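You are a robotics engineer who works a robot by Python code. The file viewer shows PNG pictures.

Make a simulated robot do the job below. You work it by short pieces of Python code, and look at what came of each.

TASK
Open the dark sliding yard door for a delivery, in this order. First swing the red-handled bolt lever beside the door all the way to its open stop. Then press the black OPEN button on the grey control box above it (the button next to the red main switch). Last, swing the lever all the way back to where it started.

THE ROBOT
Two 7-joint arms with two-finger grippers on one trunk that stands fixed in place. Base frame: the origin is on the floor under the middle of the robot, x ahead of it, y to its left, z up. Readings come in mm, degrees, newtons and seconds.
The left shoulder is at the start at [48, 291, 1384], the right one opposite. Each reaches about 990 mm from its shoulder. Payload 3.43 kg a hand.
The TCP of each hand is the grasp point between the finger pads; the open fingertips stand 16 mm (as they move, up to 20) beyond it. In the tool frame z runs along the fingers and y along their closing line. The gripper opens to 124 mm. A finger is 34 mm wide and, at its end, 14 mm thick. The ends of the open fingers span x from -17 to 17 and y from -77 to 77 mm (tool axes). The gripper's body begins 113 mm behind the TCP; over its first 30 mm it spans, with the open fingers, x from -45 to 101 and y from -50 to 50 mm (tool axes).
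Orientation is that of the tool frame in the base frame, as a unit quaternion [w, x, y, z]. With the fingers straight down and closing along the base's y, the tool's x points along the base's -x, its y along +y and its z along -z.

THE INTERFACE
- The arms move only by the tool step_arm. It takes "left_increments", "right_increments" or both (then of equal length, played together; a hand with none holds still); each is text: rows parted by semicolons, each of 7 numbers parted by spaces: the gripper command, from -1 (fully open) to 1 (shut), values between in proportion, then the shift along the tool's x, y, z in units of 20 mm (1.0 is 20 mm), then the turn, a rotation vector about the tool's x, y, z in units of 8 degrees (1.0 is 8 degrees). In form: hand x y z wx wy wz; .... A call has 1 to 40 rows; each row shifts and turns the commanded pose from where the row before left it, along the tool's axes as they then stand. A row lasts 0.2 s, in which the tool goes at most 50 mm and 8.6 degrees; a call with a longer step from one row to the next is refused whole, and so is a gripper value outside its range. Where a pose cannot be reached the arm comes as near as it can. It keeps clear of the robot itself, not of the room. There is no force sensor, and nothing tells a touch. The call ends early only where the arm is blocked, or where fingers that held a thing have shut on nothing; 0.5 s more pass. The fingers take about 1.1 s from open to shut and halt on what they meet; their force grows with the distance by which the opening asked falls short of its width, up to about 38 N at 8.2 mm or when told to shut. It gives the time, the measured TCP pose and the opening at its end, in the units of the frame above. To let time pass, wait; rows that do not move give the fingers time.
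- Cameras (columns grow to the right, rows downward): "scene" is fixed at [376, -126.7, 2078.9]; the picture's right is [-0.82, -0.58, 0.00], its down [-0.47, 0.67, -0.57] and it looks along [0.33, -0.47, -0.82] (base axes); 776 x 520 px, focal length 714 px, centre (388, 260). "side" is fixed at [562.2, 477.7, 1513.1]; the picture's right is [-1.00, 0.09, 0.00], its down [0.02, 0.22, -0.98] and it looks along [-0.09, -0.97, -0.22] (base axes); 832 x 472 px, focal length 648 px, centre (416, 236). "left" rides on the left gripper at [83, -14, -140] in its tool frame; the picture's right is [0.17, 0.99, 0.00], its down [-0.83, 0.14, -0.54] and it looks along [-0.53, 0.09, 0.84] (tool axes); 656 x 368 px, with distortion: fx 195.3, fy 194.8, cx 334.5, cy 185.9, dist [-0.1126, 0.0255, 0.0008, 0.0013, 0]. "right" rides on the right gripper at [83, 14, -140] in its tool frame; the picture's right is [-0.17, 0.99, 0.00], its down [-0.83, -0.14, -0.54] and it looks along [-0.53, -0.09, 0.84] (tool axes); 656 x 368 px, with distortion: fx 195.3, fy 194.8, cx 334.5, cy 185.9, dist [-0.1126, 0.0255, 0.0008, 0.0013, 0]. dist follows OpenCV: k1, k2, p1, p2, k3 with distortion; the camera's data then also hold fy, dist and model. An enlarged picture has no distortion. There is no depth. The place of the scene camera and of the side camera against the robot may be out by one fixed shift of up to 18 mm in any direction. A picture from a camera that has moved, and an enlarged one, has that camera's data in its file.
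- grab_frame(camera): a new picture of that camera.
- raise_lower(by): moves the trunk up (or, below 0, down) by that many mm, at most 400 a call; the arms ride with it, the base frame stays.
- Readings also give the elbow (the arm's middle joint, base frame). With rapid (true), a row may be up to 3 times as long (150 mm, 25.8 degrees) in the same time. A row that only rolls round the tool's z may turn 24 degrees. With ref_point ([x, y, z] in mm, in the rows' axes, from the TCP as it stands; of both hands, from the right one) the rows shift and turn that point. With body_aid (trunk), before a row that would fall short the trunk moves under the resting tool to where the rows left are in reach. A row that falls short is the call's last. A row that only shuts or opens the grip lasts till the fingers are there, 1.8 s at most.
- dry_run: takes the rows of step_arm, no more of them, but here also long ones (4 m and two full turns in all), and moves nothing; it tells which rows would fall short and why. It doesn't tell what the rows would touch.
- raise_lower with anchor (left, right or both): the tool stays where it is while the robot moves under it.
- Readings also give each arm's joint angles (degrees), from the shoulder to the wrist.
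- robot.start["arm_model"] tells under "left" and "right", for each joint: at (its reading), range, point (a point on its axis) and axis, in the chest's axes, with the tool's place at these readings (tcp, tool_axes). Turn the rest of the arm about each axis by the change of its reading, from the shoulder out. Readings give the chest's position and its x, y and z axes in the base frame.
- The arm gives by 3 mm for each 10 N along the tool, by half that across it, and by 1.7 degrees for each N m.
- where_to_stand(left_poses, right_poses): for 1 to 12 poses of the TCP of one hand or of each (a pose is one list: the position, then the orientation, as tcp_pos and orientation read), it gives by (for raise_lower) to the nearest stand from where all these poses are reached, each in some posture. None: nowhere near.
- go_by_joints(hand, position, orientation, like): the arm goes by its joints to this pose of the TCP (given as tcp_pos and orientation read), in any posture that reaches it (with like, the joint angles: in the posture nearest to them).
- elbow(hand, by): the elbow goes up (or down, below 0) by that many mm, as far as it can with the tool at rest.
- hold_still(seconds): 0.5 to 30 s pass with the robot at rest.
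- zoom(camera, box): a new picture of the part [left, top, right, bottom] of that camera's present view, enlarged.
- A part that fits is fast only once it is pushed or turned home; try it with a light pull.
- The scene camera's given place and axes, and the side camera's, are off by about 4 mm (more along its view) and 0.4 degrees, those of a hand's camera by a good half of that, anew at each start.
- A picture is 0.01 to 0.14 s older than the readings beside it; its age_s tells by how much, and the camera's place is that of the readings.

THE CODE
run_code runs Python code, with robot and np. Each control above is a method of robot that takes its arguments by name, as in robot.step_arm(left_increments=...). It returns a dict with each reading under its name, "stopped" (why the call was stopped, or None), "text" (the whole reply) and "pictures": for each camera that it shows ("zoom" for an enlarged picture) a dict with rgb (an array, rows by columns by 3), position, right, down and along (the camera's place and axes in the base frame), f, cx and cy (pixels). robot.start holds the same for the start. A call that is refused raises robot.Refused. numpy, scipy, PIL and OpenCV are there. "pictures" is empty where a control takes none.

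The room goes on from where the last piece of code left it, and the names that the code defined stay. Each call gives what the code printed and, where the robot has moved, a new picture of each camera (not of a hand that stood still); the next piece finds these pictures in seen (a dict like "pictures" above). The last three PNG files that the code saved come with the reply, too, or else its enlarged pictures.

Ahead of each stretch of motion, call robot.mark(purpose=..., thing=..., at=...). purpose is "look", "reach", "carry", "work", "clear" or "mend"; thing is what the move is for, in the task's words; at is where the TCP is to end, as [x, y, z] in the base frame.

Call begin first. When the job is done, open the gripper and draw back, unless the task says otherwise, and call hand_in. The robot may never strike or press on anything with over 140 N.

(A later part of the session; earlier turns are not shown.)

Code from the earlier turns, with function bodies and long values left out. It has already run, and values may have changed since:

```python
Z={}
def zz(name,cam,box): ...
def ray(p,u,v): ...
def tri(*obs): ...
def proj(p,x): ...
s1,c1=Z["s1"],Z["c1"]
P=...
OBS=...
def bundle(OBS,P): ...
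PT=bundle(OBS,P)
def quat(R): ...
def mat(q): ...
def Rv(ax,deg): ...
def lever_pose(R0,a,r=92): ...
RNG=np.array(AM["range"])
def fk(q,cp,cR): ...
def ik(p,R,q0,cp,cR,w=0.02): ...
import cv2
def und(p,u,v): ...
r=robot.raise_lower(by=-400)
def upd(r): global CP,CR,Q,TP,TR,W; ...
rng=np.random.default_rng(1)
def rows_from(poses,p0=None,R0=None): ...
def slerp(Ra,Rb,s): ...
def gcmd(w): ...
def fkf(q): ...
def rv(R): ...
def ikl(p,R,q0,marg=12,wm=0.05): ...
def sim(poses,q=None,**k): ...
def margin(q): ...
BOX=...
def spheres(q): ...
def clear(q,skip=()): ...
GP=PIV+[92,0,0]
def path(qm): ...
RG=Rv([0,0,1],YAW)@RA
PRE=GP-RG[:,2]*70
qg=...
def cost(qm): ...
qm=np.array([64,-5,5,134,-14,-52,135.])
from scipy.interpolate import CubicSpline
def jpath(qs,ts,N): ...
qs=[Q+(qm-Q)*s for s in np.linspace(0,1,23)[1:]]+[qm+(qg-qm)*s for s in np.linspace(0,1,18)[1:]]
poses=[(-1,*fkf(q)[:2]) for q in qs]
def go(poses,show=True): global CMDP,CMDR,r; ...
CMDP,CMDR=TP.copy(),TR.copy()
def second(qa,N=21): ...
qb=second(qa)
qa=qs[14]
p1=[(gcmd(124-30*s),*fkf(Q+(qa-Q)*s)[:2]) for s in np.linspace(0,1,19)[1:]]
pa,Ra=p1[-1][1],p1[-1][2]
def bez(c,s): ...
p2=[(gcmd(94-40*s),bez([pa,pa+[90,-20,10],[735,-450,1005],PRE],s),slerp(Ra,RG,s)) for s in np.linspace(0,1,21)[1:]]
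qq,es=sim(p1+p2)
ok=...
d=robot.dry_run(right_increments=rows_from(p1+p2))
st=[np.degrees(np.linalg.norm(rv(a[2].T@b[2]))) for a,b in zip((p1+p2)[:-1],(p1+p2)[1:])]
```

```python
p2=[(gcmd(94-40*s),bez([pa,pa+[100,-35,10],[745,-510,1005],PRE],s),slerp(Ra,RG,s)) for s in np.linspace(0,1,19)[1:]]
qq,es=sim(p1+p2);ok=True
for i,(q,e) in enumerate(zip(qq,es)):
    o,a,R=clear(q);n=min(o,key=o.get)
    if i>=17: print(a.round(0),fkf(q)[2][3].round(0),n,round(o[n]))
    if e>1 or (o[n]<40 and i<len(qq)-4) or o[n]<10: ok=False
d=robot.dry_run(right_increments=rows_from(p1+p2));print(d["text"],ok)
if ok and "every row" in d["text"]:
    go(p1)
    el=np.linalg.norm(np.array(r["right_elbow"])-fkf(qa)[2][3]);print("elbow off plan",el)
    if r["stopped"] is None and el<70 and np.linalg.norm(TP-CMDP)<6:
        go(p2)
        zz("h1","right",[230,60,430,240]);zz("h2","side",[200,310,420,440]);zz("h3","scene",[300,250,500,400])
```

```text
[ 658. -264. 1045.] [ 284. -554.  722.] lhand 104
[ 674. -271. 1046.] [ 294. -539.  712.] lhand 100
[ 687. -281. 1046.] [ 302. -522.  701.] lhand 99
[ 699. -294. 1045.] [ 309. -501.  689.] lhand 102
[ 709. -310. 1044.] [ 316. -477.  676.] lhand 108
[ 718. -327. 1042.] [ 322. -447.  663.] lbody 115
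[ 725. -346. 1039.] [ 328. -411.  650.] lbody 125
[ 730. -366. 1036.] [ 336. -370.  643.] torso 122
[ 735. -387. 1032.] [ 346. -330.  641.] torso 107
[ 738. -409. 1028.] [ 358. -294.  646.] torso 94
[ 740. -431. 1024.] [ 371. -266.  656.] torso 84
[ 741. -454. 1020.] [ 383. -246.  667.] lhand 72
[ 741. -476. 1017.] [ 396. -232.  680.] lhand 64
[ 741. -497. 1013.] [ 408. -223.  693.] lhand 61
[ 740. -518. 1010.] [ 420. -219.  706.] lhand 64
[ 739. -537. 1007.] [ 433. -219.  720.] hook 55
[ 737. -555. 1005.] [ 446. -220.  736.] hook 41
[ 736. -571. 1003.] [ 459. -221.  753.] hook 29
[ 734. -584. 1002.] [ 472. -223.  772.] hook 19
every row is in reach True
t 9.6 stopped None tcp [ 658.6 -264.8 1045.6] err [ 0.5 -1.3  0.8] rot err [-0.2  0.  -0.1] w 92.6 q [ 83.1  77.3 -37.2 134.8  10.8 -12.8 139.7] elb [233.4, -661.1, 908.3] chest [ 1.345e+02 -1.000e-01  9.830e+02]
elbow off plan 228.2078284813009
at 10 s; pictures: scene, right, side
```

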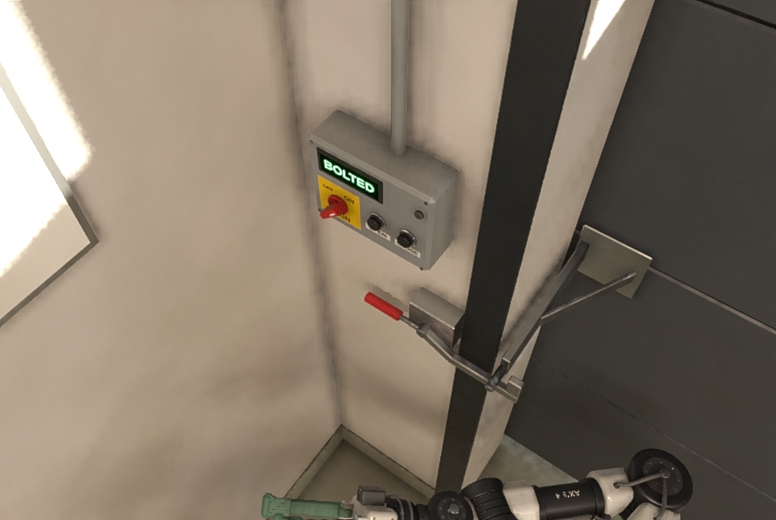

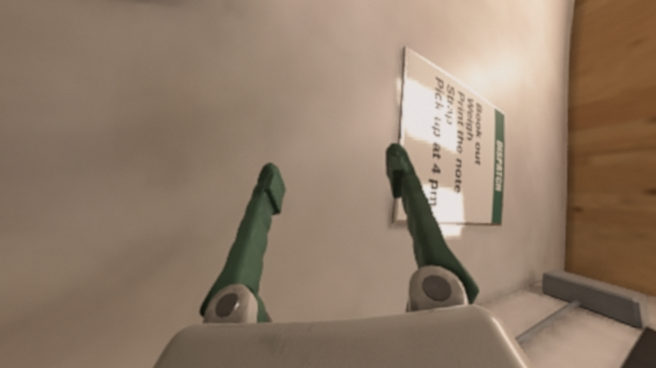

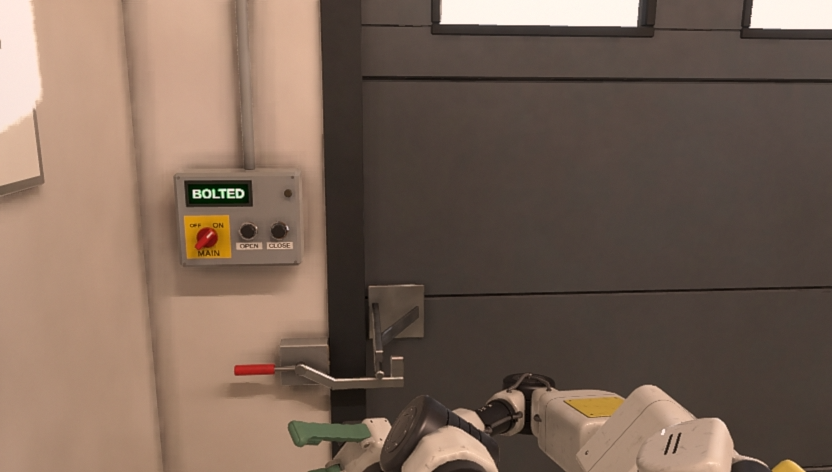

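```python
ext=[(gcmd(54),GP,RG)]+[(gcmd(20),*lever_pose(RG,a)) for a in range(10,111,10)]
print(robot.dry_run(right_increments=rows_from(p2+ext,CMDP,CMDR))["text"])
qq,es=sim(p2+ext)
for q,e in zip(qq,es):
    o,a,R=clear(q);n=min(o,key=o.get);print(q.round(0),round(e,1),a.round(0),fkf(q)[2][3].round(0),n,round(o[n]))
def armclear(q):
    S_=spheres(q)[0][:8];c=S_[:,:3];m=[]
    for n,(lo,hi) in BOX.items():
        d=np.maximum(np.array(lo)-c,c-np.array(hi));m.append((round(np.min(np.linalg.norm(np.maximum(d,0),axis=1)-S_[:,3])),n))
    return min(m)
for g,p,R in p2[1::2]:
    L=[]
    for k in range(30):
        q,e=ikl(p,R,rng.uniform(RNG[:,0],RNG[:,1]),marg=0)
        if e<1: L.append((armclear(q),tuple(fkf(q)[2][3].round(0).tolist())))
    print(p.round(0),len(L),min(L) if L else None)
```

```text
every row is in reach
[ 84.  74. -37. 135.  11. -21. 137.] 0.0 [ 674. -271. 1046.] [ 250. -655.  888.] hook 90
[ 84.  70. -38. 135.  13. -28. 134.] 0.0 [ 687. -281. 1046.] [ 263. -647.  872.] hook 95
[ 84.  67. -38. 135.  16. -34. 130.] 0.0 [ 699. -294. 1045.] [ 275. -638.  856.] hook 102
[ 83.  64. -37. 135.  20. -40. 125.] 0.0 [ 709. -310. 1044.] [ 287. -628.  839.] lhand 108
[ 82.  60. -37. 135.  25. -45. 118.] 0.0 [ 718. -327. 1042.] [ 299. -614.  820.] lbody 115
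[ 81.  55. -36. 134.  32. -50. 108.] 0.0 [ 725. -346. 1039.] [ 311. -597.  798.] lbody 125
[ 81.  50. -36. 133.  41. -53.  97.] 0.0 [ 730. -366. 1036.] [ 326. -574.  775.] lbody 136
[ 81.  44. -35. 132.  51. -54.  84.] 0.0 [ 735. -387. 1032.] [ 342. -546.  753.] lhand 138
[ 81.  38. -33. 130.  60. -54.  72.] 0.0 [ 738. -409. 1028.] [ 359. -516.  736.] lhand 120
[ 83.  33. -32. 128.  69. -53.  61.] 0.0 [ 740. -431. 1024.] [ 376. -488.  726.] lhand 108
[ 83.  28. -28. 125.  74. -51.  51.] 0.0 [ 741. -454. 1020.] [ 390. -455.  716.] lhand 101
[ 84.  21. -23. 123.  76. -47.  44.] 0.0 [ 741. -476. 1017.] [ 402. -418.  707.] lhand 98
[ 84.  15. -18. 120.  76. -43.  38.] 0.0 [ 741. -497. 1013.] [ 414. -382.  703.] hook 91
[ 86.  10. -13. 116.  76. -38.  34.] 0.0 [ 740. -518. 1010.] [ 425. -349.  706.] hook 72
[ 88.   5.  -9. 113.  76. -33.  32.] 0.0 [ 739. -537. 1007.] [ 437. -321.  714.] hook 55
[ 91.   1.  -5. 109.  76. -27.  30.] 0.0 [ 737. -555. 1005.] [ 450. -297.  727.] hook 41
[ 94.  -2.  -1. 105.  75. -21.  29.] 0.0 [ 736. -571. 1003.] [ 462. -277.  744.] hook 29
[ 97.  -5.   4. 100.  75. -15.  28.] 0.0 [ 734. -584. 1002.] [ 474. -260.  764.] hook 19
[100.   1.   9.  91.  69. -19.  36.] 0.0 [ 760. -649. 1002.] [ 484. -301.  777.] hook -1
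[ 99.   1.   9.  92.  65. -17.  46.] 0.0 [ 759. -649. 1018.] [ 482. -300.  774.] hook -16
[ 99.   0.  10.  92.  62. -14.  56.] 0.0 [ 754. -649. 1033.] [ 480. -299.  771.] hook -26
[ 98.   0.  10.  93.  60. -10.  65.] 0.0 [ 748. -649. 1048.] [ 479. -298.  769.] hook -26
[98. -0. 11. 93. 58. -7. 74.] 0.0 [ 738. -649. 1061.] [ 479. -295.  768.] hook -26
[98. -1. 11. 93. 57. -3. 83.] 0.0 [ 727. -649. 1072.] [ 479. -293.  768.] hook -8
[98. -1. 12. 93. 56.  2. 92.] 0.0 [ 714. -649. 1082.] [ 479. -289.  769.] hook 6
[ 98.  -2.  13.  94.  55.   6. 101.] 0.0 [ 699. -649. 1088.] [ 480. -284.  770.] hook 17
[ 99.  -3.  15.  94.  54.  10. 110.] 0.0 [ 684. -649. 1093.] [ 481. -278.  772.] pillar 24
[ 99.  -4.  16.  94.  54.  14. 118.] 0.0 [ 668. -649. 1094.] [ 482. -271.  775.] pillar 24
[100.  -6.  18.  94.  54.  18. 127.] 0.0 [ 652. -649. 1093.] [ 484. -263.  779.] pillar 24
[101.  -7.  20.  94.  55.  22. 136.] 0.0 [ 637. -649. 1088.] [ 486. -254.  785.] hook 17
[ 687. -281. 1046.] 9 ((65, 'bracket'), (281.0, -649.0, 1026.0))
[ 709. -310. 1044.] 11 ((46, 'bracket'), (311.0, -639.0, 1012.0))
[ 725. -346. 1039.] 16 ((51, 'bracket'), (326.0, -631.0, 920.0))
[ 735. -387. 1032.] 24 ((20, 'bracket'), (371.0, -605.0, 935.0))
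[ 740. -431. 1024.] 21 ((3, 'bracket'), (383.0, -598.0, 977.0))
[ 741. -476. 1017.] 19 ((14, 'bracket'), (352.0, -618.0, 1003.0))
[ 740. -518. 1010.] 21 ((12, 'bracket'), (353.0, -618.0, 983.0))
[ 737. -555. 1005.] 23 ((10, 'bracket'), (367.0, -610.0, 958.0))
[ 734. -584. 1002.] 6 ((159, 'hook'), (469.0, -154.0, 803.0))
at 10 s; pictures: scene, side
```

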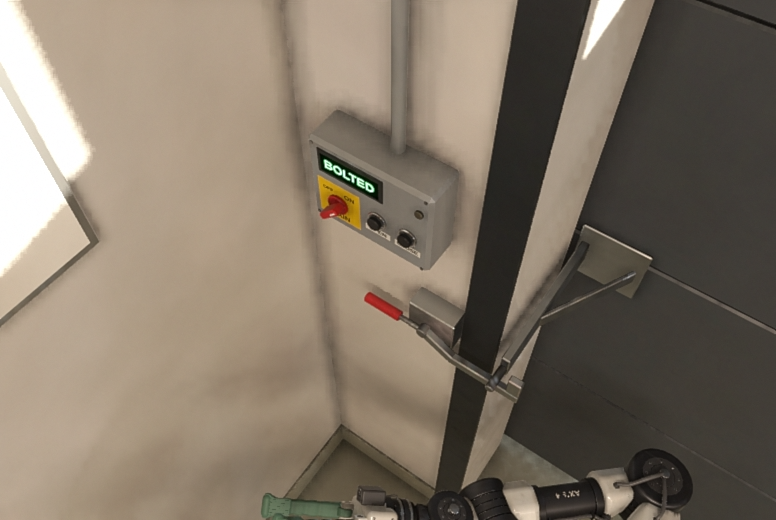

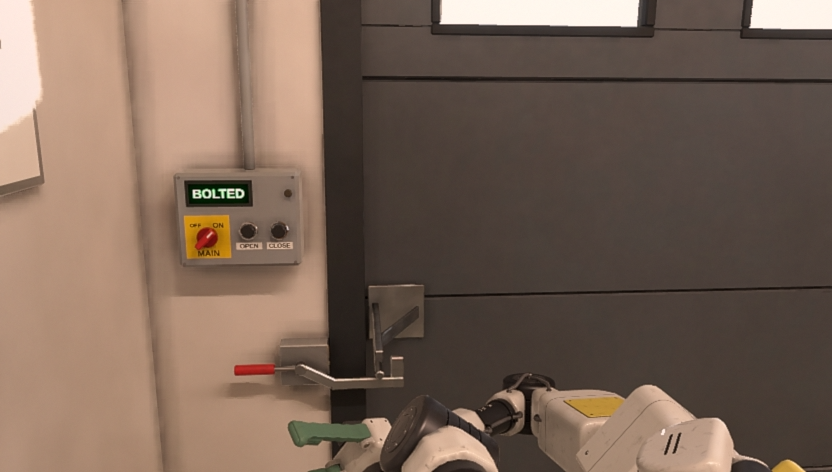

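```python
robot.mark(purpose="reach",thing="red-handled bolt lever",at=[760,-649,1002])
go(p2)
zz("h1","right",[230,90,430,330]);zz("h2","side",[200,310,420,440]);zz("h3","scene",[300,250,500,400])
```

```text
t 13.7 stopped None tcp [ 732.7 -584.7 1004.8] err [-1.1 -0.6  2.8] rot err [ 0.1 -0.3 -0.2] w 54.1 q [ 97.1  -5.    3.7  99.8  75.3 -15.1  28.5] elb [473.8, -258.5, 765.3] chest [ 1.347e+02 -2.000e-01  9.834e+02]
h1 (373, 656, 3) {'position': array([ 757.1, -425.3, 1016.5]), 'right': array([-0.1599, -0.0642,  0.9851]), 'down': array([-0.9705,  0.1926, -0.1449]), 'along': array([-0.1804, -0.9792, -0.0931]), 'f': 279.6, 'cx': 335.9, 'cy': 146.5, 'age_s': 0.046}
h2 (472, 832, 3) {'position': array([ 562.2,  477.7, 1513.1]), 'right': array([-0.9962,  0.0874,  0.    ]), 'down': array([ 0.0191,  0.2181, -0.9757]), 'along': array([-0.0852, -0.972 , -0.2189]), 'f': 2354.2, 'cx': 800.9, 'cy': -268.7, 'age_s': 0.041}
h3 (520, 776, 3) {'position': array([ 376. , -126.7, 2078.9]), 'right': array([-0.8157, -0.5784,  0.    ]), 'down': array([-0.4744,  0.6691, -0.5721]), 'along': array([ 0.3309, -0.4666, -0.8202]), 'f': 2476.4, 'cx': 346.4, 'cy': 34.7, 'age_s': 0.024}
at 14 s; pictures: scene, right, side, h1.png, h2.png, h3.png
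```

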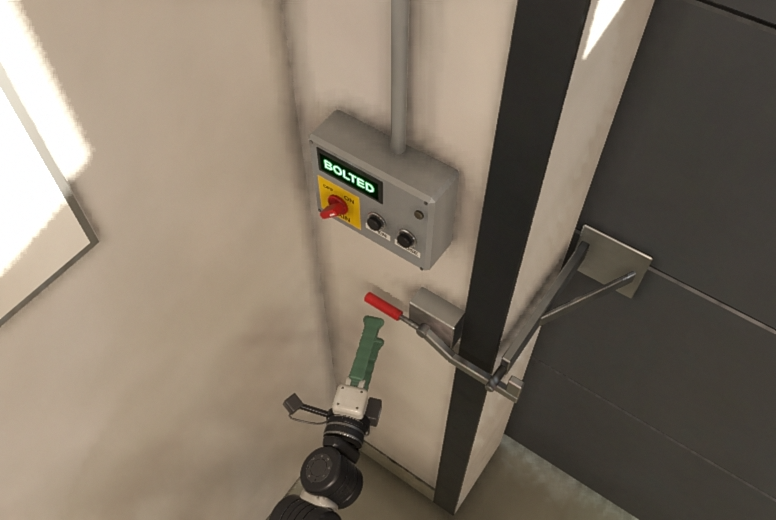

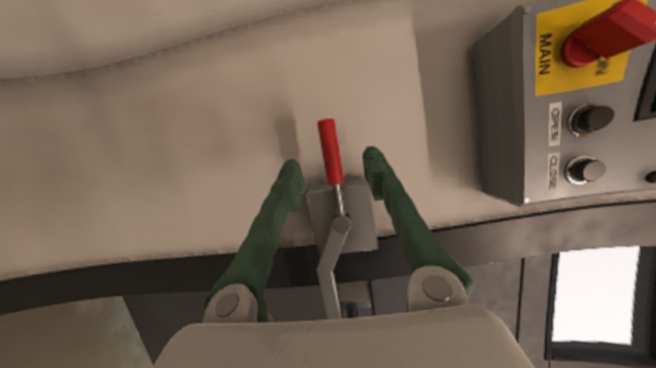

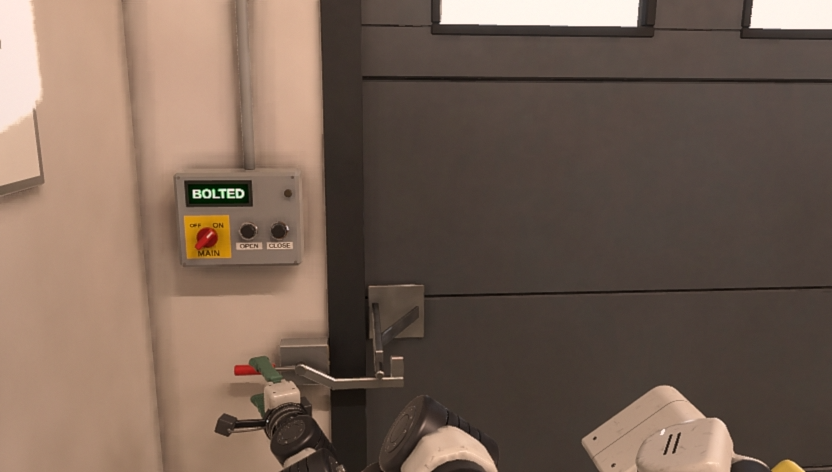

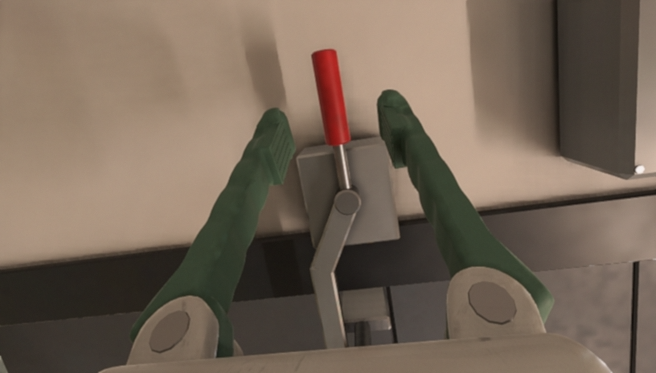

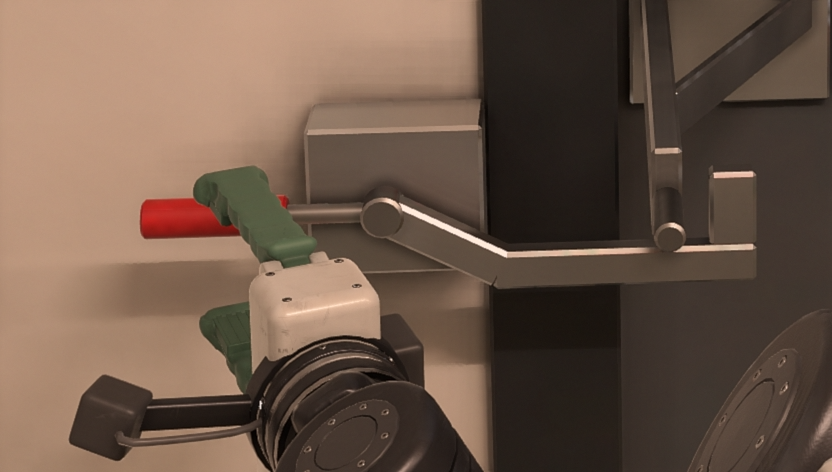

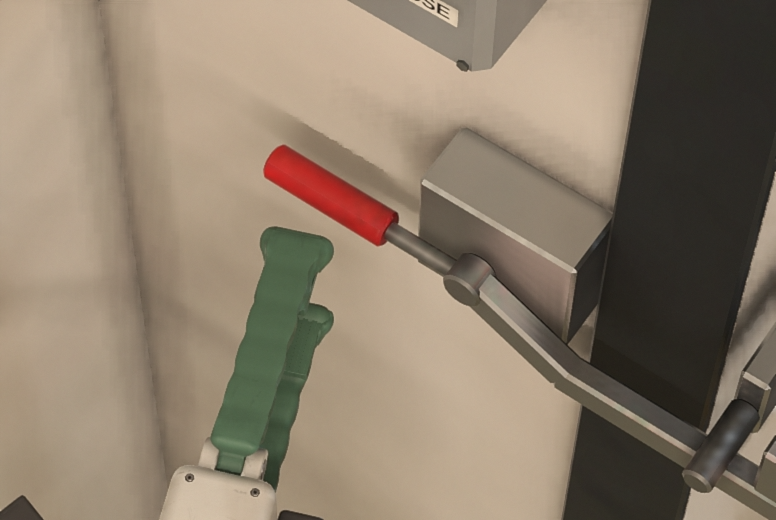

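```python
h4=zz("h4","right",[510,0,656,215])
OBS.append(("right",Z["h1"],{"pivot":(347.5,202),"redend":(324.5,52),"redstart":(338,143)}))
for k in("pivot","redend","redstart"): print(k,proj(Z["h1"],PT[k]))
for k in("open","close","sBR","sBL"): print(k,proj(h4,PT[k]))
PT=bundle(OBS,P)
```

```text
h4 (373, 656, 3) {'position': array([ 757.1, -425.3, 1016.5]), 'right': array([-0.1599, -0.0642,  0.9851]), 'down': array([-0.9705,  0.1926, -0.1449]), 'along': array([-0.1804, -0.9792, -0.0931]), 'f': 296.5, 'cx': -84.5, 'cy': 323.2, 'age_s': 0.046}
pivot (np.float64(352.3), np.float64(203.5))
redend (np.float64(330.4), np.float64(55.3))
redstart (np.float64(343.7), np.float64(144.8))
open (np.float64(378.9), np.float64(212.7))
close (np.float64(367.0), np.float64(302.3))
sBR (np.float64(242.9), np.float64(351.8))
sBL (np.float64(255.0), np.float64(25.7))
pivot [ 670.  -642.   998.3] [0.9 2.  1.5]
redend [ 789.8 -649.   998.8] [1.1 2.3 1.6]
redstart [ 718.6 -649.7  998.1] [0.9 2.2 1.6]
pin [ 523.8 -624.9  991.1] [0.9 2.1 1.9]
open [ 747.9 -618.8 1266.1] [1.1 1.9 1.3]
close [ 696.1 -619.1 1265.8] [1.1 1.9 1.3]
lamp [ 678.2 -626.4 1330.1] [1.1 1.9 1.2]
sBR [ 669.9 -629.8 1208.2] [1.  1.9 1.3]
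sBL [ 860.2 -630.3 1207.9] [1.3 2.1 1.4]
sTR [ 670.1 -629.9 1357.1] [1.2 2.  1.2]
sTL [ 860.  -630.6 1357.3] [1.5 2.2 1.3]
mark [ 807.3 -600.3 1265. ] [1.2 1.9 1.3]
bTL [ 707.1 -661.9 1038.7] [1.1 2.4 1.9]
bTR [ 619.6 -662.  1037.8] [1.  2.4 1.9]
shift [ -6.3   5.3 -10.3] {'side': array([ 0.  ,  0.41, -1.37,  0.04, -0.01,  0.18]), 'scene': array([ 0.53,  0.23,  0.71, -0.18,  0.02, -0.16]), 'left': array([ 0.51,  0.09,  4.36, -0.04, -0.2 ,  0.08]), 'right': array([ 0.23,  0.01, -1.85,  0.03, -0.04, -0.09])} cost 18.026592347764538
at 14 s; pictures: h4.png
```

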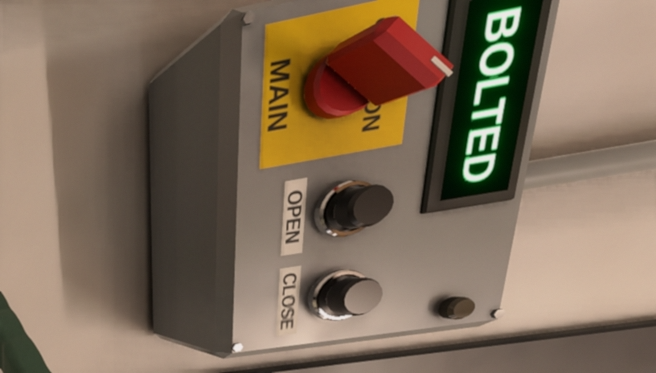

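```python
OBS.append(("right",h4,{"open":(373,205),"close":(363,296),"sBR":(237,347),"sBL":(247,19),"lamp":(461,308),"sTR":(499,314),"mark":(442,66)}))
PT=bundle(OBS,P)
PIV=np.array([PT["pivot"][0],(PT["redend"][1]+PT["redstart"][1])/2,PT["pivot"][2]]);BTN=PT["open"].copy()
GP=PIV+[92,0,0];print(PIV,GP,"fk",fkf(Q)[0])
CMDP,CMDR=TP.copy(),TR.copy()
robot.mark(purpose="reach",thing="red-handled bolt lever",at=[float(v) for v in GP])
p0,R0=CMDP.copy(),CMDR.copy()
ps=[(gcmd(w),p0+(GP-p0)*s,slerp(R0,RG,s)) for s,w in((.25,52),(.55,48),(.8,44),(.95,40),(1,36))]+[(1,GP,RG)]
go(ps)
zz("h1","right",[230,90,430,330]);zz("h2","side",[200,310,420,440]);zz("h3","scene",[300,250,500,400])
```

```text
pivot [ 669.9 -640.9  999. ] [0.8 1.7 1.4]
redend [ 789.2 -647.8  999.5] [0.9 1.8 1.4]
redstart [ 718.2 -648.5  998.8] [0.8 1.8 1.4]
pin [ 524.1 -623.7  991.9] [0.9 1.8 1.7]
open [ 748.2 -618.1 1265.9] [0.8 1.3 1.1]
close [ 696.3 -618.1 1265.8] [0.8 1.3 1.1]
lamp [ 678.4 -625.4 1329.9] [0.8 1.3 1.1]
sBR [ 670.1 -629.2 1208. ] [0.8 1.4 1.1]
sBL [ 860.1 -629.8 1207.6] [1.  1.4 1.2]
sTR [ 670.3 -628.9 1356.9] [0.9 1.4 1.1]
sTL [ 860.  -629.9 1356.8] [1.1 1.7 1.3]
mark [ 807.5 -599.7 1264.7] [0.9 1.3 1.1]
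bTL [ 707.  -660.8 1039.2] [1.  2.  1.7]
bTR [ 619.7 -660.8 1038.3] [0.9 2.  1.7]
shift [ -4.7   5.2 -11.5] {'side': array([ 0.08,  0.5 , -0.76, -0.03, -0.06,  0.23]), 'scene': array([ 0.25,  0.23,  0.49, -0.15, -0.03, -0.18]), 'left': array([ 0.46,  0.26,  5.1 , -0.05, -0.21,  0.1 ]), 'right': array([ 1.02,  0.86, -0.09,  0.03, -0.02, -0.13])} cost 20.89057545001474
[ 669.88828843 -648.15611603  998.96213105] [ 761.88828843 -648.15611603  998.96213105] fk [ 733.04640067 -584.99064554 1002.21752805]
t 15.7 stopped None tcp [ 762.7 -650.5  999.6] err [ 0.8 -2.3  0.6] rot err [-0.  -0.2  0. ] w 14.9 q [ 99.8  -1.6  12.2  91.1  65.3 -16.8  35.2] elb [485.1, -286.5, 777.1] chest [1.333e+02 4.000e-01 9.839e+02]
h1 (373, 656, 3) {'position': array([ 786.8, -490.1, 1011.8]), 'right': array([-0.1559, -0.061 ,  0.9859]), 'down': array([-0.9717,  0.1887, -0.142 ]), 'along': array([-0.1774, -0.9801, -0.0887]), 'f': 279.6, 'cx': 335.9, 'cy': 146.5, 'age_s': 0.02}
h2 (472, 832, 3) {'position': array([ 562.2,  477.7, 1513.1]), 'right': array([-0.9962,  0.0874,  0.    ]), 'down': array([ 0.0191,  0.2181, -0.9757]), 'along': array([-0.0852, -0.972 , -0.2189]), 'f': 2354.2, 'cx': 800.9, 'cy': -268.7, 'age_s': 0.048}
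h3 (520, 776, 3) {'position': array([ 376. , -126.7, 2078.9]), 'right': array([-0.8157, -0.5784,  0.    ]), 'down': array([-0.4744,  0.6691, -0.5721]), 'along': array([ 0.3309, -0.4666, -0.8202]), 'f': 2476.4, 'cx': 346.4, 'cy': 34.7, 'age_s': 0.031}
at 16 s; pictures: scene, right, side, h1.png, h2.png, h3.png
```

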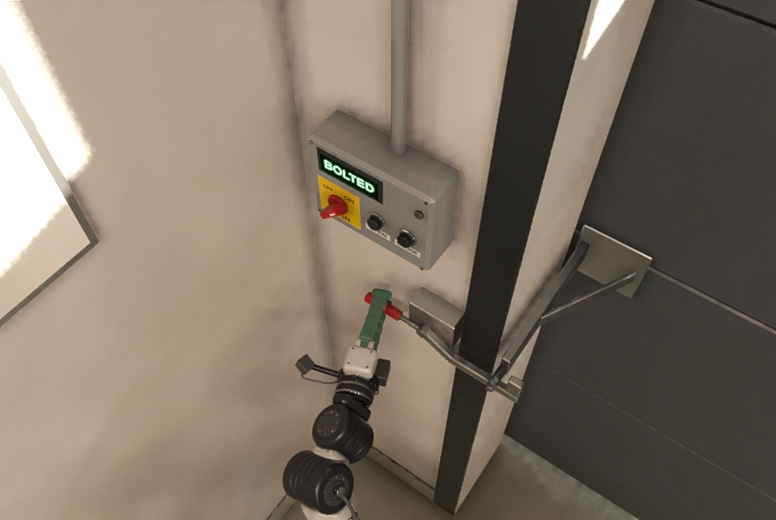

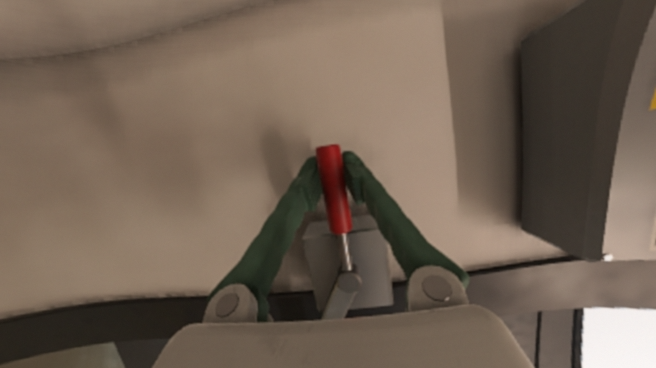

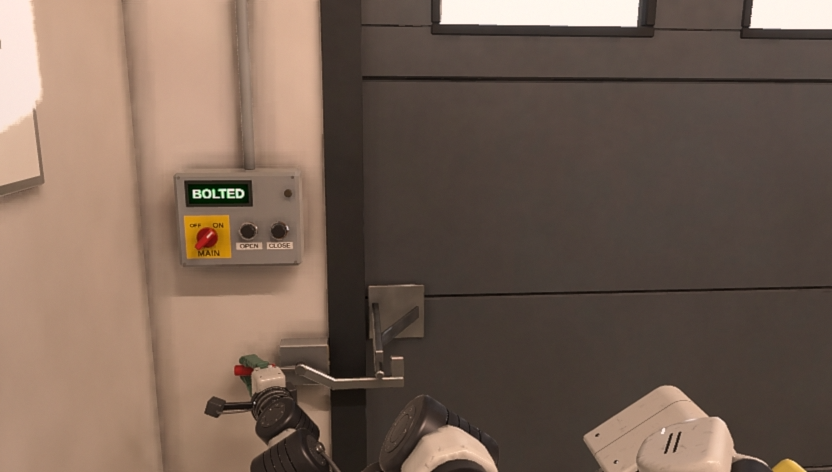

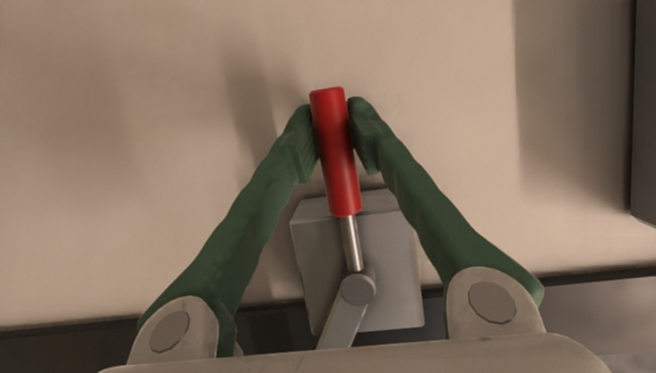

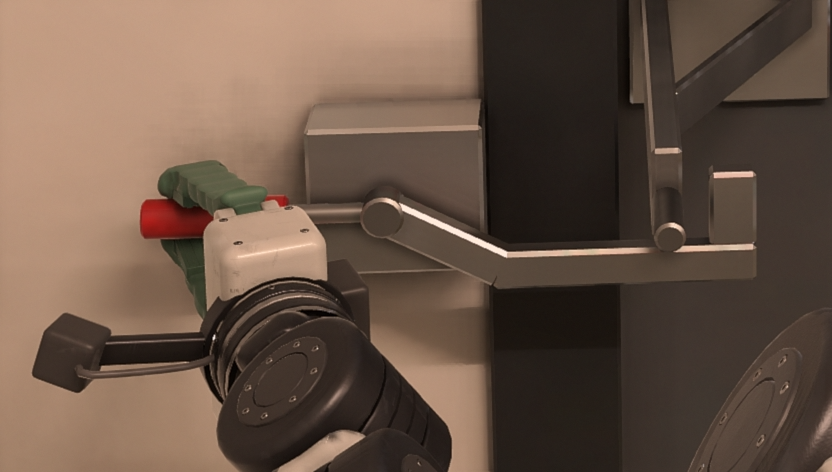

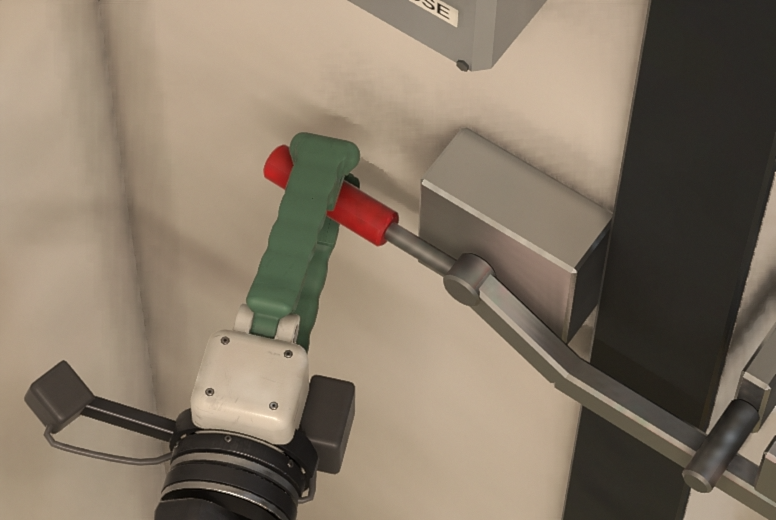

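```python
robot.mark(purpose="work",thing="red-handled bolt lever",at=[float(v) for v in lever_pose(RG,70)[0]])
def ang(): 
    d=TP-PIV;return np.degrees(np.arctan2(d[2],d[0])),np.hypot(d[0],d[2])
A=0
def swing(to,step=3):
    global A
    n=int(np.ceil(abs(to-A)/step));go([(1,*lever_pose(RG,a)) for a in np.linspace(A,to,n+1)[1:]]);A=to
    a,rad=ang();print("  cmd",A,"meas",round(a,1),"rad",round(rad,1));return A-a
swing(26,3.3)
zz("h2","side",[160,160,460,460]);zz("h3","scene",[300,250,550,440])
```

```text
t 17.6 stopped None tcp [ 755.2 -652.1 1035.1] err [ 2.6 -3.9 -4.2] rot err [ 0.2  0.7 -0.3] w 14.3 q [98.8 -2.5 13.9 92.1 57.3 -9.2 59.9] elb [479.8, -281.6, 772.4] chest [1.338e+02 1.000e-01 9.838e+02]
  cmd 26 meas 23.0 rad 92.7
h2 (472, 832, 3) {'position': array([ 562.2,  477.7, 1513.1]), 'right': array([-0.9962,  0.0874,  0.    ]), 'down': array([ 0.0191,  0.2181, -0.9757]), 'along': array([-0.0852, -0.972 , -0.2189]), 'f': 1020.2, 'cx': 582.8, 'cy': 119.6, 'age_s': 0.039}
h3 (520, 776, 3) {'position': array([ 376. , -126.7, 2078.9]), 'right': array([-0.8157, -0.5784,  0.    ]), 'down': array([-0.4744,  0.6691, -0.5721]), 'along': array([ 0.3309, -0.4666, -0.8202]), 'f': 1955.0, 'cx': 286.7, 'cy': 27.4, 'age_s': 0.023}
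at 18 s; pictures: scene, right, side, h2.png, h3.png
```

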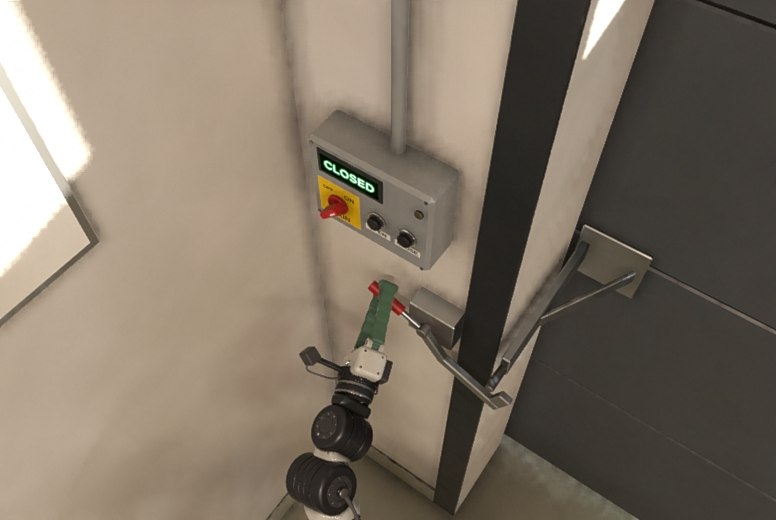

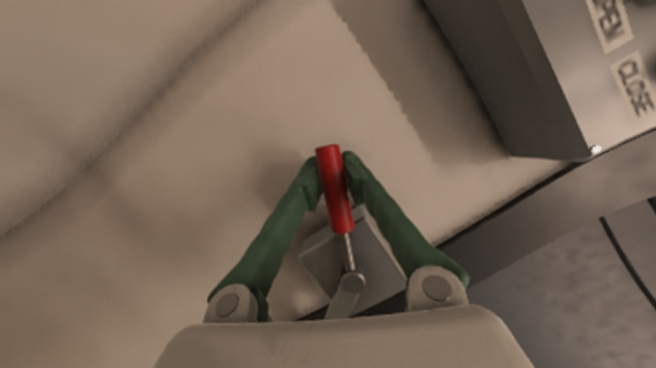

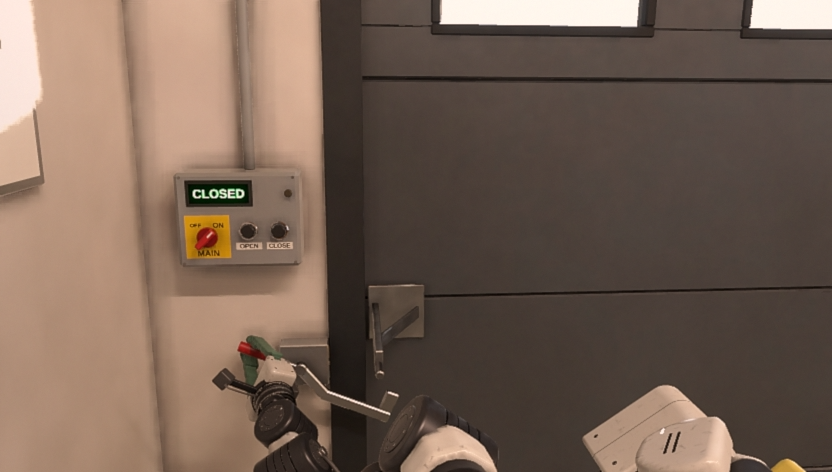

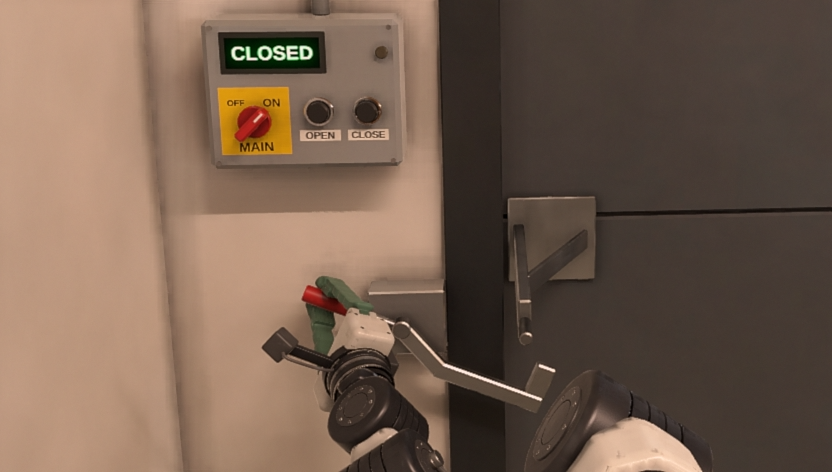

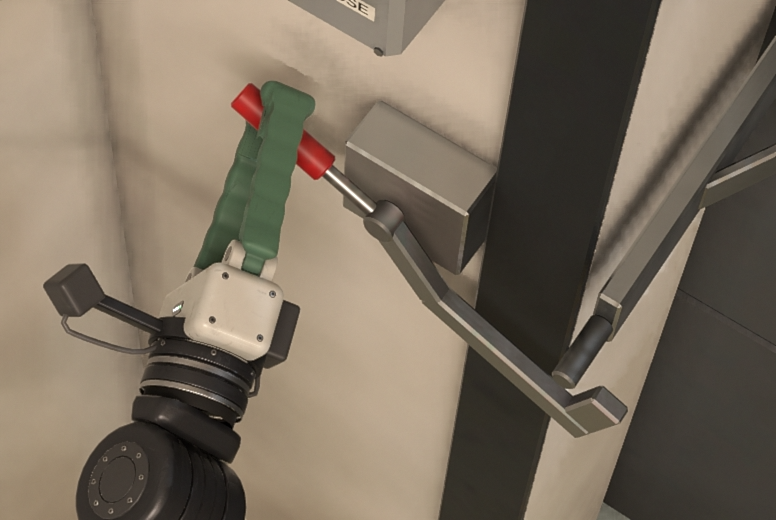

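```python
prev=ang()[0]
for k,dA in enumerate([5]+[6]*12):
    lag=swing(A+dA,3)
    a=ang()[0];adv=a-prev;prev=a
    print("  adv",round(adv,1),"lag",round(lag,1))
    if r["stopped"] or adv<0.65*dA or lag>5.5 or W>17.5: break
zz("h2","side",[160,160,460,470]);zz("h3","scene",[300,250,550,440])
```

```text
t 18.6 stopped None tcp [ 751.7 -652.  1042.2] err [ 3.  -3.8 -4.1] rot err [-0.   0.5 -0.1] w 14.3 q [98.5 -2.7 14.2 92.4 55.7 -7.5 64.7] elb [477.6, -278.0, 774.2] chest [1.338e+02 1.000e-01 9.838e+02]
  cmd 31 meas 27.9 rad 92.5
  adv 4.9 lag 3.1
t 19.3 stopped None tcp [ 745.6 -651.  1051. ] err [ 2.2 -2.8 -3.3] rot err [ 0.   0.6 -0. ] w 14.3 q [98.6 -3.  14.8 92.5 54.5 -5.2 70.1] elb [479.8, -281.5, 774.1] chest [134.4  -1.3 984.1]
  cmd 37 meas 34.5 rad 91.9
  adv 6.6 lag 2.5
t 20.0 stopped None tcp [ 741.3 -650.9 1060.4] err [ 4.1 -2.7 -1.3] rot err [-0.   0.2 -0.1] w 14.3 q [98.6 -3.4 15.3 92.6 53.3 -2.8 75.7] elb [481.6, -278.4, 772.1] chest [134.4  -1.1 984.1]
  cmd 43 meas 40.7 rad 94.2
  adv 6.2 lag 2.3
t 20.7 stopped None tcp [ 733.8 -651.5 1067.1] err [ 3.6 -3.3 -1.3] rot err [ 0.1  0.5 -0. ] w 14.3 q [98.7 -3.2 15.1 92.6 53.1 -0.8 81.2] elb [478.5, -276.1, 770.0] chest [135.2  -1.5 984.5]
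  cmd 49 meas 46.8 rad 93.4
  adv 6.1 lag 2.2
t 21.5 stopped None tcp [ 725.3 -651.3 1073.5] err [ 2.6 -3.1 -0.8] rot err [-0.2  0.3  0.1] w 14.3 q [98.7 -3.6 15.8 92.8 52.   1.9 86.7] elb [481.0, -277.9, 771.4] chest [135.1  -1.4 984.5]
  cmd 55 meas 53.4 rad 92.9
  adv 6.5 lag 1.6
t 22.2 stopped None tcp [ 717.5 -651.7 1077.7] err [ 3.  -3.5 -1.7] rot err [-0.1  0.3 -0.1] w 14.3 q [98.9 -4.1 16.4 92.8 51.3  4.4 91.7] elb [482.5, -272.5, 772.7] chest [135.   -1.4 984.5]
  cmd 61 meas 58.8 rad 92.0
  adv 5.5 lag 2.2
t 23.0 stopped None tcp [ 709.8 -651.8 1085.1] err [ 4.  -3.6  1.5] rot err [-0.1  0.3 -0.1] w 14.3 q [99.1 -4.7 17.2 92.9 50.6  7.  96.8] elb [482.5, -266.5, 775.1] chest [134.8  -1.5 984.5]
  cmd 67 meas 65.1 rad 94.9
  adv 6.3 lag 1.9
t 23.9 stopped None tcp [ 698.9 -651.9 1087.3] err [ 2.1 -3.7  0.4] rot err [-0.1  0.1 -0.2] w 14.3 q [ 99.4  -5.3  18.1  93.   50.    9.7 102.1] elb [482.5, -264.9, 776.9] chest [134.9  -1.4 984.5]
  cmd 73 meas 71.8 rad 93.0
  adv 6.7 lag 1.2
t 24.7 stopped None tcp [ 690.6 -650.7 1091.1] err [ 3.2 -2.5  1.8] rot err [-0.3  0.2  0. ] w 14.3 q [ 99.6  -5.9  18.9  93.1  49.5  12.2 107.2] elb [479.9, -262.0, 778.9] chest [134.8  -1.4 984.5]
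  cmd 79 meas 77.3 rad 94.4
  adv 5.5 lag 1.7
t 25.3 stopped None tcp [ 686.4 -651.2 1090.8] err [ 8.5 -3.   0.2] rot err [-0.   1.6  0.5] w 14.3 q [100.   -6.5  19.8  93.1  49.   13.9 111.2] elb [480.0, -256.1, 781.1] chest [136.5  -1.3 983.9]
  cmd 85 meas 79.8 rad 93.3
  adv 2.5 lag 5.2
h2 (472, 832, 3) {'position': array([ 562.2,  477.7, 1513.1]), 'right': array([-0.9962,  0.0874,  0.    ]), 'down': array([ 0.0191,  0.2181, -0.9757]), 'along': array([-0.0852, -0.972 , -0.2189]), 'f': 987.2, 'cx': 577.4, 'cy': 115.7, 'age_s': 0.02}
h3 (520, 776, 3) {'position': array([ 376. , -126.7, 2078.9]), 'right': array([-0.8157, -0.5784,  0.    ]), 'down': array([-0.4744,  0.6691, -0.5721]), 'along': array([ 0.3309, -0.4666, -0.8202]), 'f': 1955.0, 'cx': 286.7, 'cy': 27.4, 'age_s': 0.037}
at 25 s; pictures: scene, right, side, h2.png, h3.png
```

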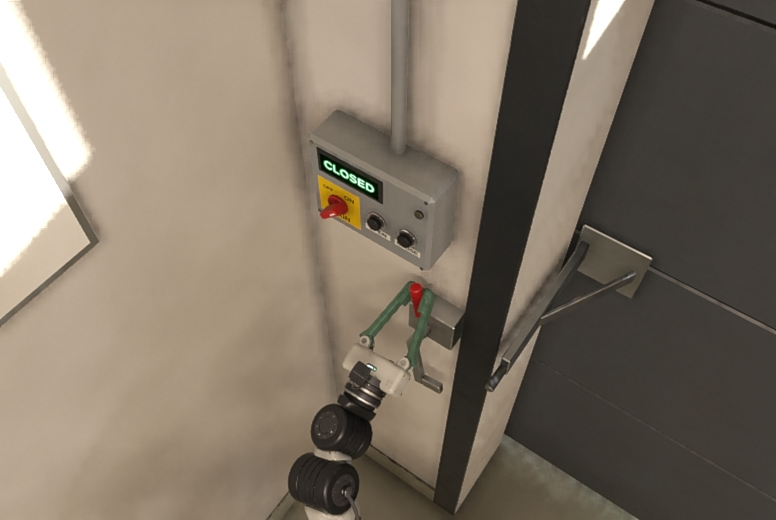

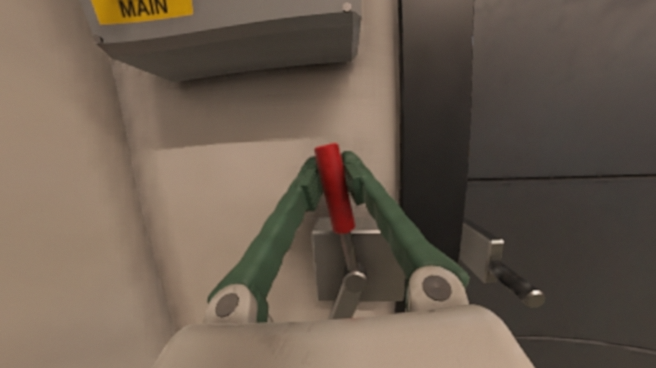

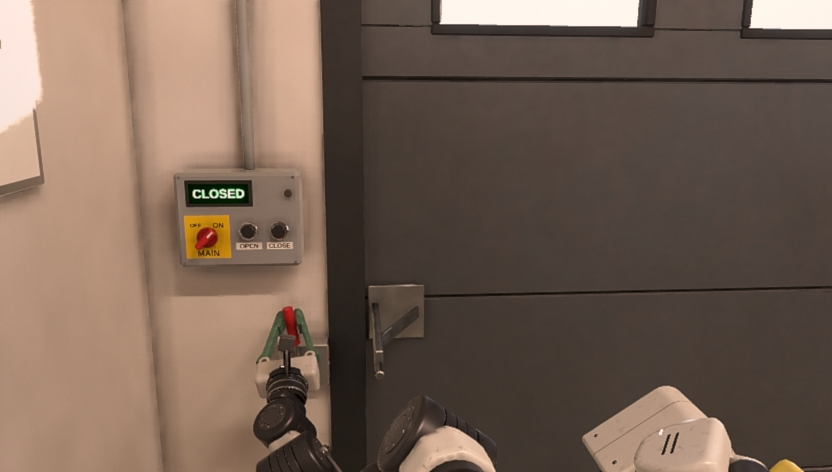

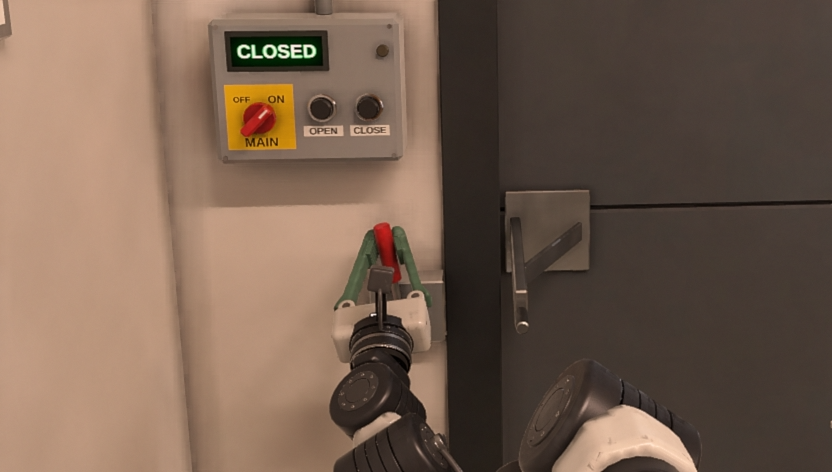

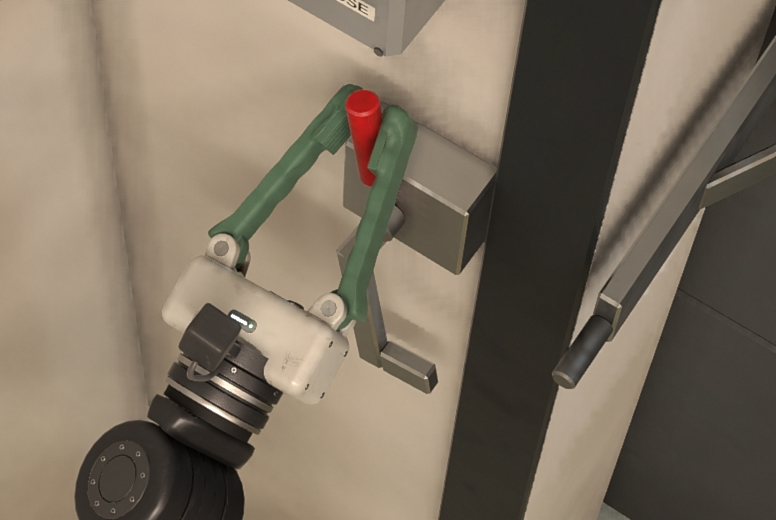

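```python
def plane_ang(p,u,v,y,pv):
    o,d=ray(p,u,v);x=o+d*(y-o[1])/d[1];return round(float(np.degrees(np.arctan2(x[2]-pv[2],x[0]-pv[0]))),2),round(float(np.hypot(x[2]-pv[2],x[0]-pv[0])),1)
o,d=ray(c1,294,237);pvs=o+d*(-642.8-o[1])/d[1]
print("hook end start",plane_ang(c1,602,465,-643.6,pvs),"red",plane_ang(c1,118,119,-649.5,pvs))
print("red now",plane_ang(Z["h3"],363,101,-649.5,pvs))
print("red now tri",tri((Z["h3"],363,101),(Z["h2"],381.5,225)))
zz("k0","scene",[390,275,470,400])
```

```text
hook end start (-167.79, 195.0) red (-1.37, 119.2)
red now (80.52, 119.9)
red now tri (array([ 694.5, -649.6, 1130.7]), [1.6, 1.6])
k0 (520, 776, 3) {'position': array([ 376. , -126.7, 2078.9]), 'right': array([-0.8157, -0.5784,  0.    ]), 'down': array([-0.4744,  0.6691, -0.5721]), 'along': array([ 0.3309, -0.4666, -0.8202]), 'f': 2971.7, 'cx': 213.3, 'cy': -62.4, 'age_s': 0.037}
at 25 s; pictures: k0.png
```

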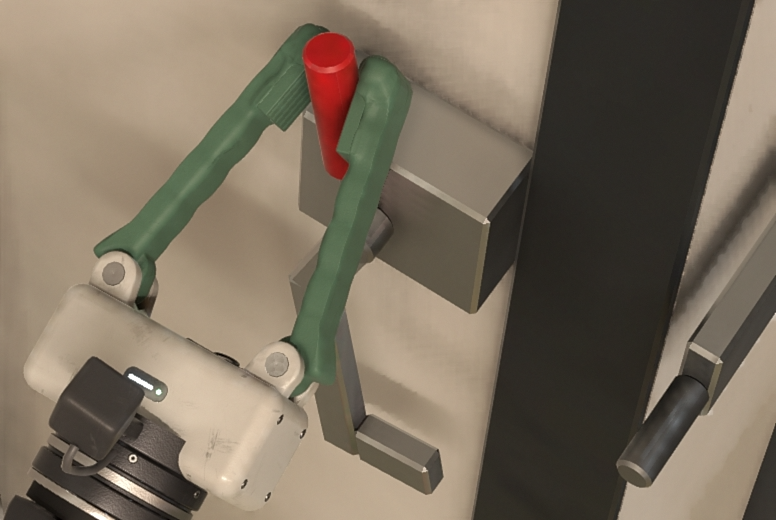

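```python
robot.mark(purpose="work",thing="red-handled bolt lever",at=[float(v) for v in lever_pose(RG,80)[0]])
swing(87,2)
zz("k1","scene",[390,275,470,400])
def shift(a,b,box):
    g=lambda p:cv2.cvtColor(p["rgb"],cv2.COLOR_RGB2GRAY)
    t=g(a)[box[1]:box[3],box[0]:box[2]];m=cv2.matchTemplate(g(b),t,cv2.TM_CCOEFF_NORMED);_,v,_,l=cv2.minMaxLoc(m);return l[0]-box[0],l[1]-box[1],round(v,3)
print(shift(Z["k0"],Z["k1"],(350,410,450,500)))
```

```text
t 25.7 stopped None tcp [ 686.6 -651.3 1090.6] err [11.9 -3.1 -0.2] rot err [-0.3  2.2  0.7] w 14.1 q [100.   -6.7  20.1  93.1  48.7  14.3 112.6] elb [482.9, -258.7, 778.3] chest [ 1.359e+02 -1.000e-01  9.842e+02]
  cmd 87 meas 79.7 rad 93.1
k1 (520, 776, 3) {'position': array([ 376. , -126.7, 2078.9]), 'right': array([-0.8157, -0.5784,  0.    ]), 'down': array([-0.4744,  0.6691, -0.5721]), 'along': array([ 0.3309, -0.4666, -0.8202]), 'f': 2971.7, 'cx': 213.3, 'cy': -62.4, 'age_s': 0.052}
(0, 0, 0.999)
at 26 s; pictures: scene, right, side, k1.png
```

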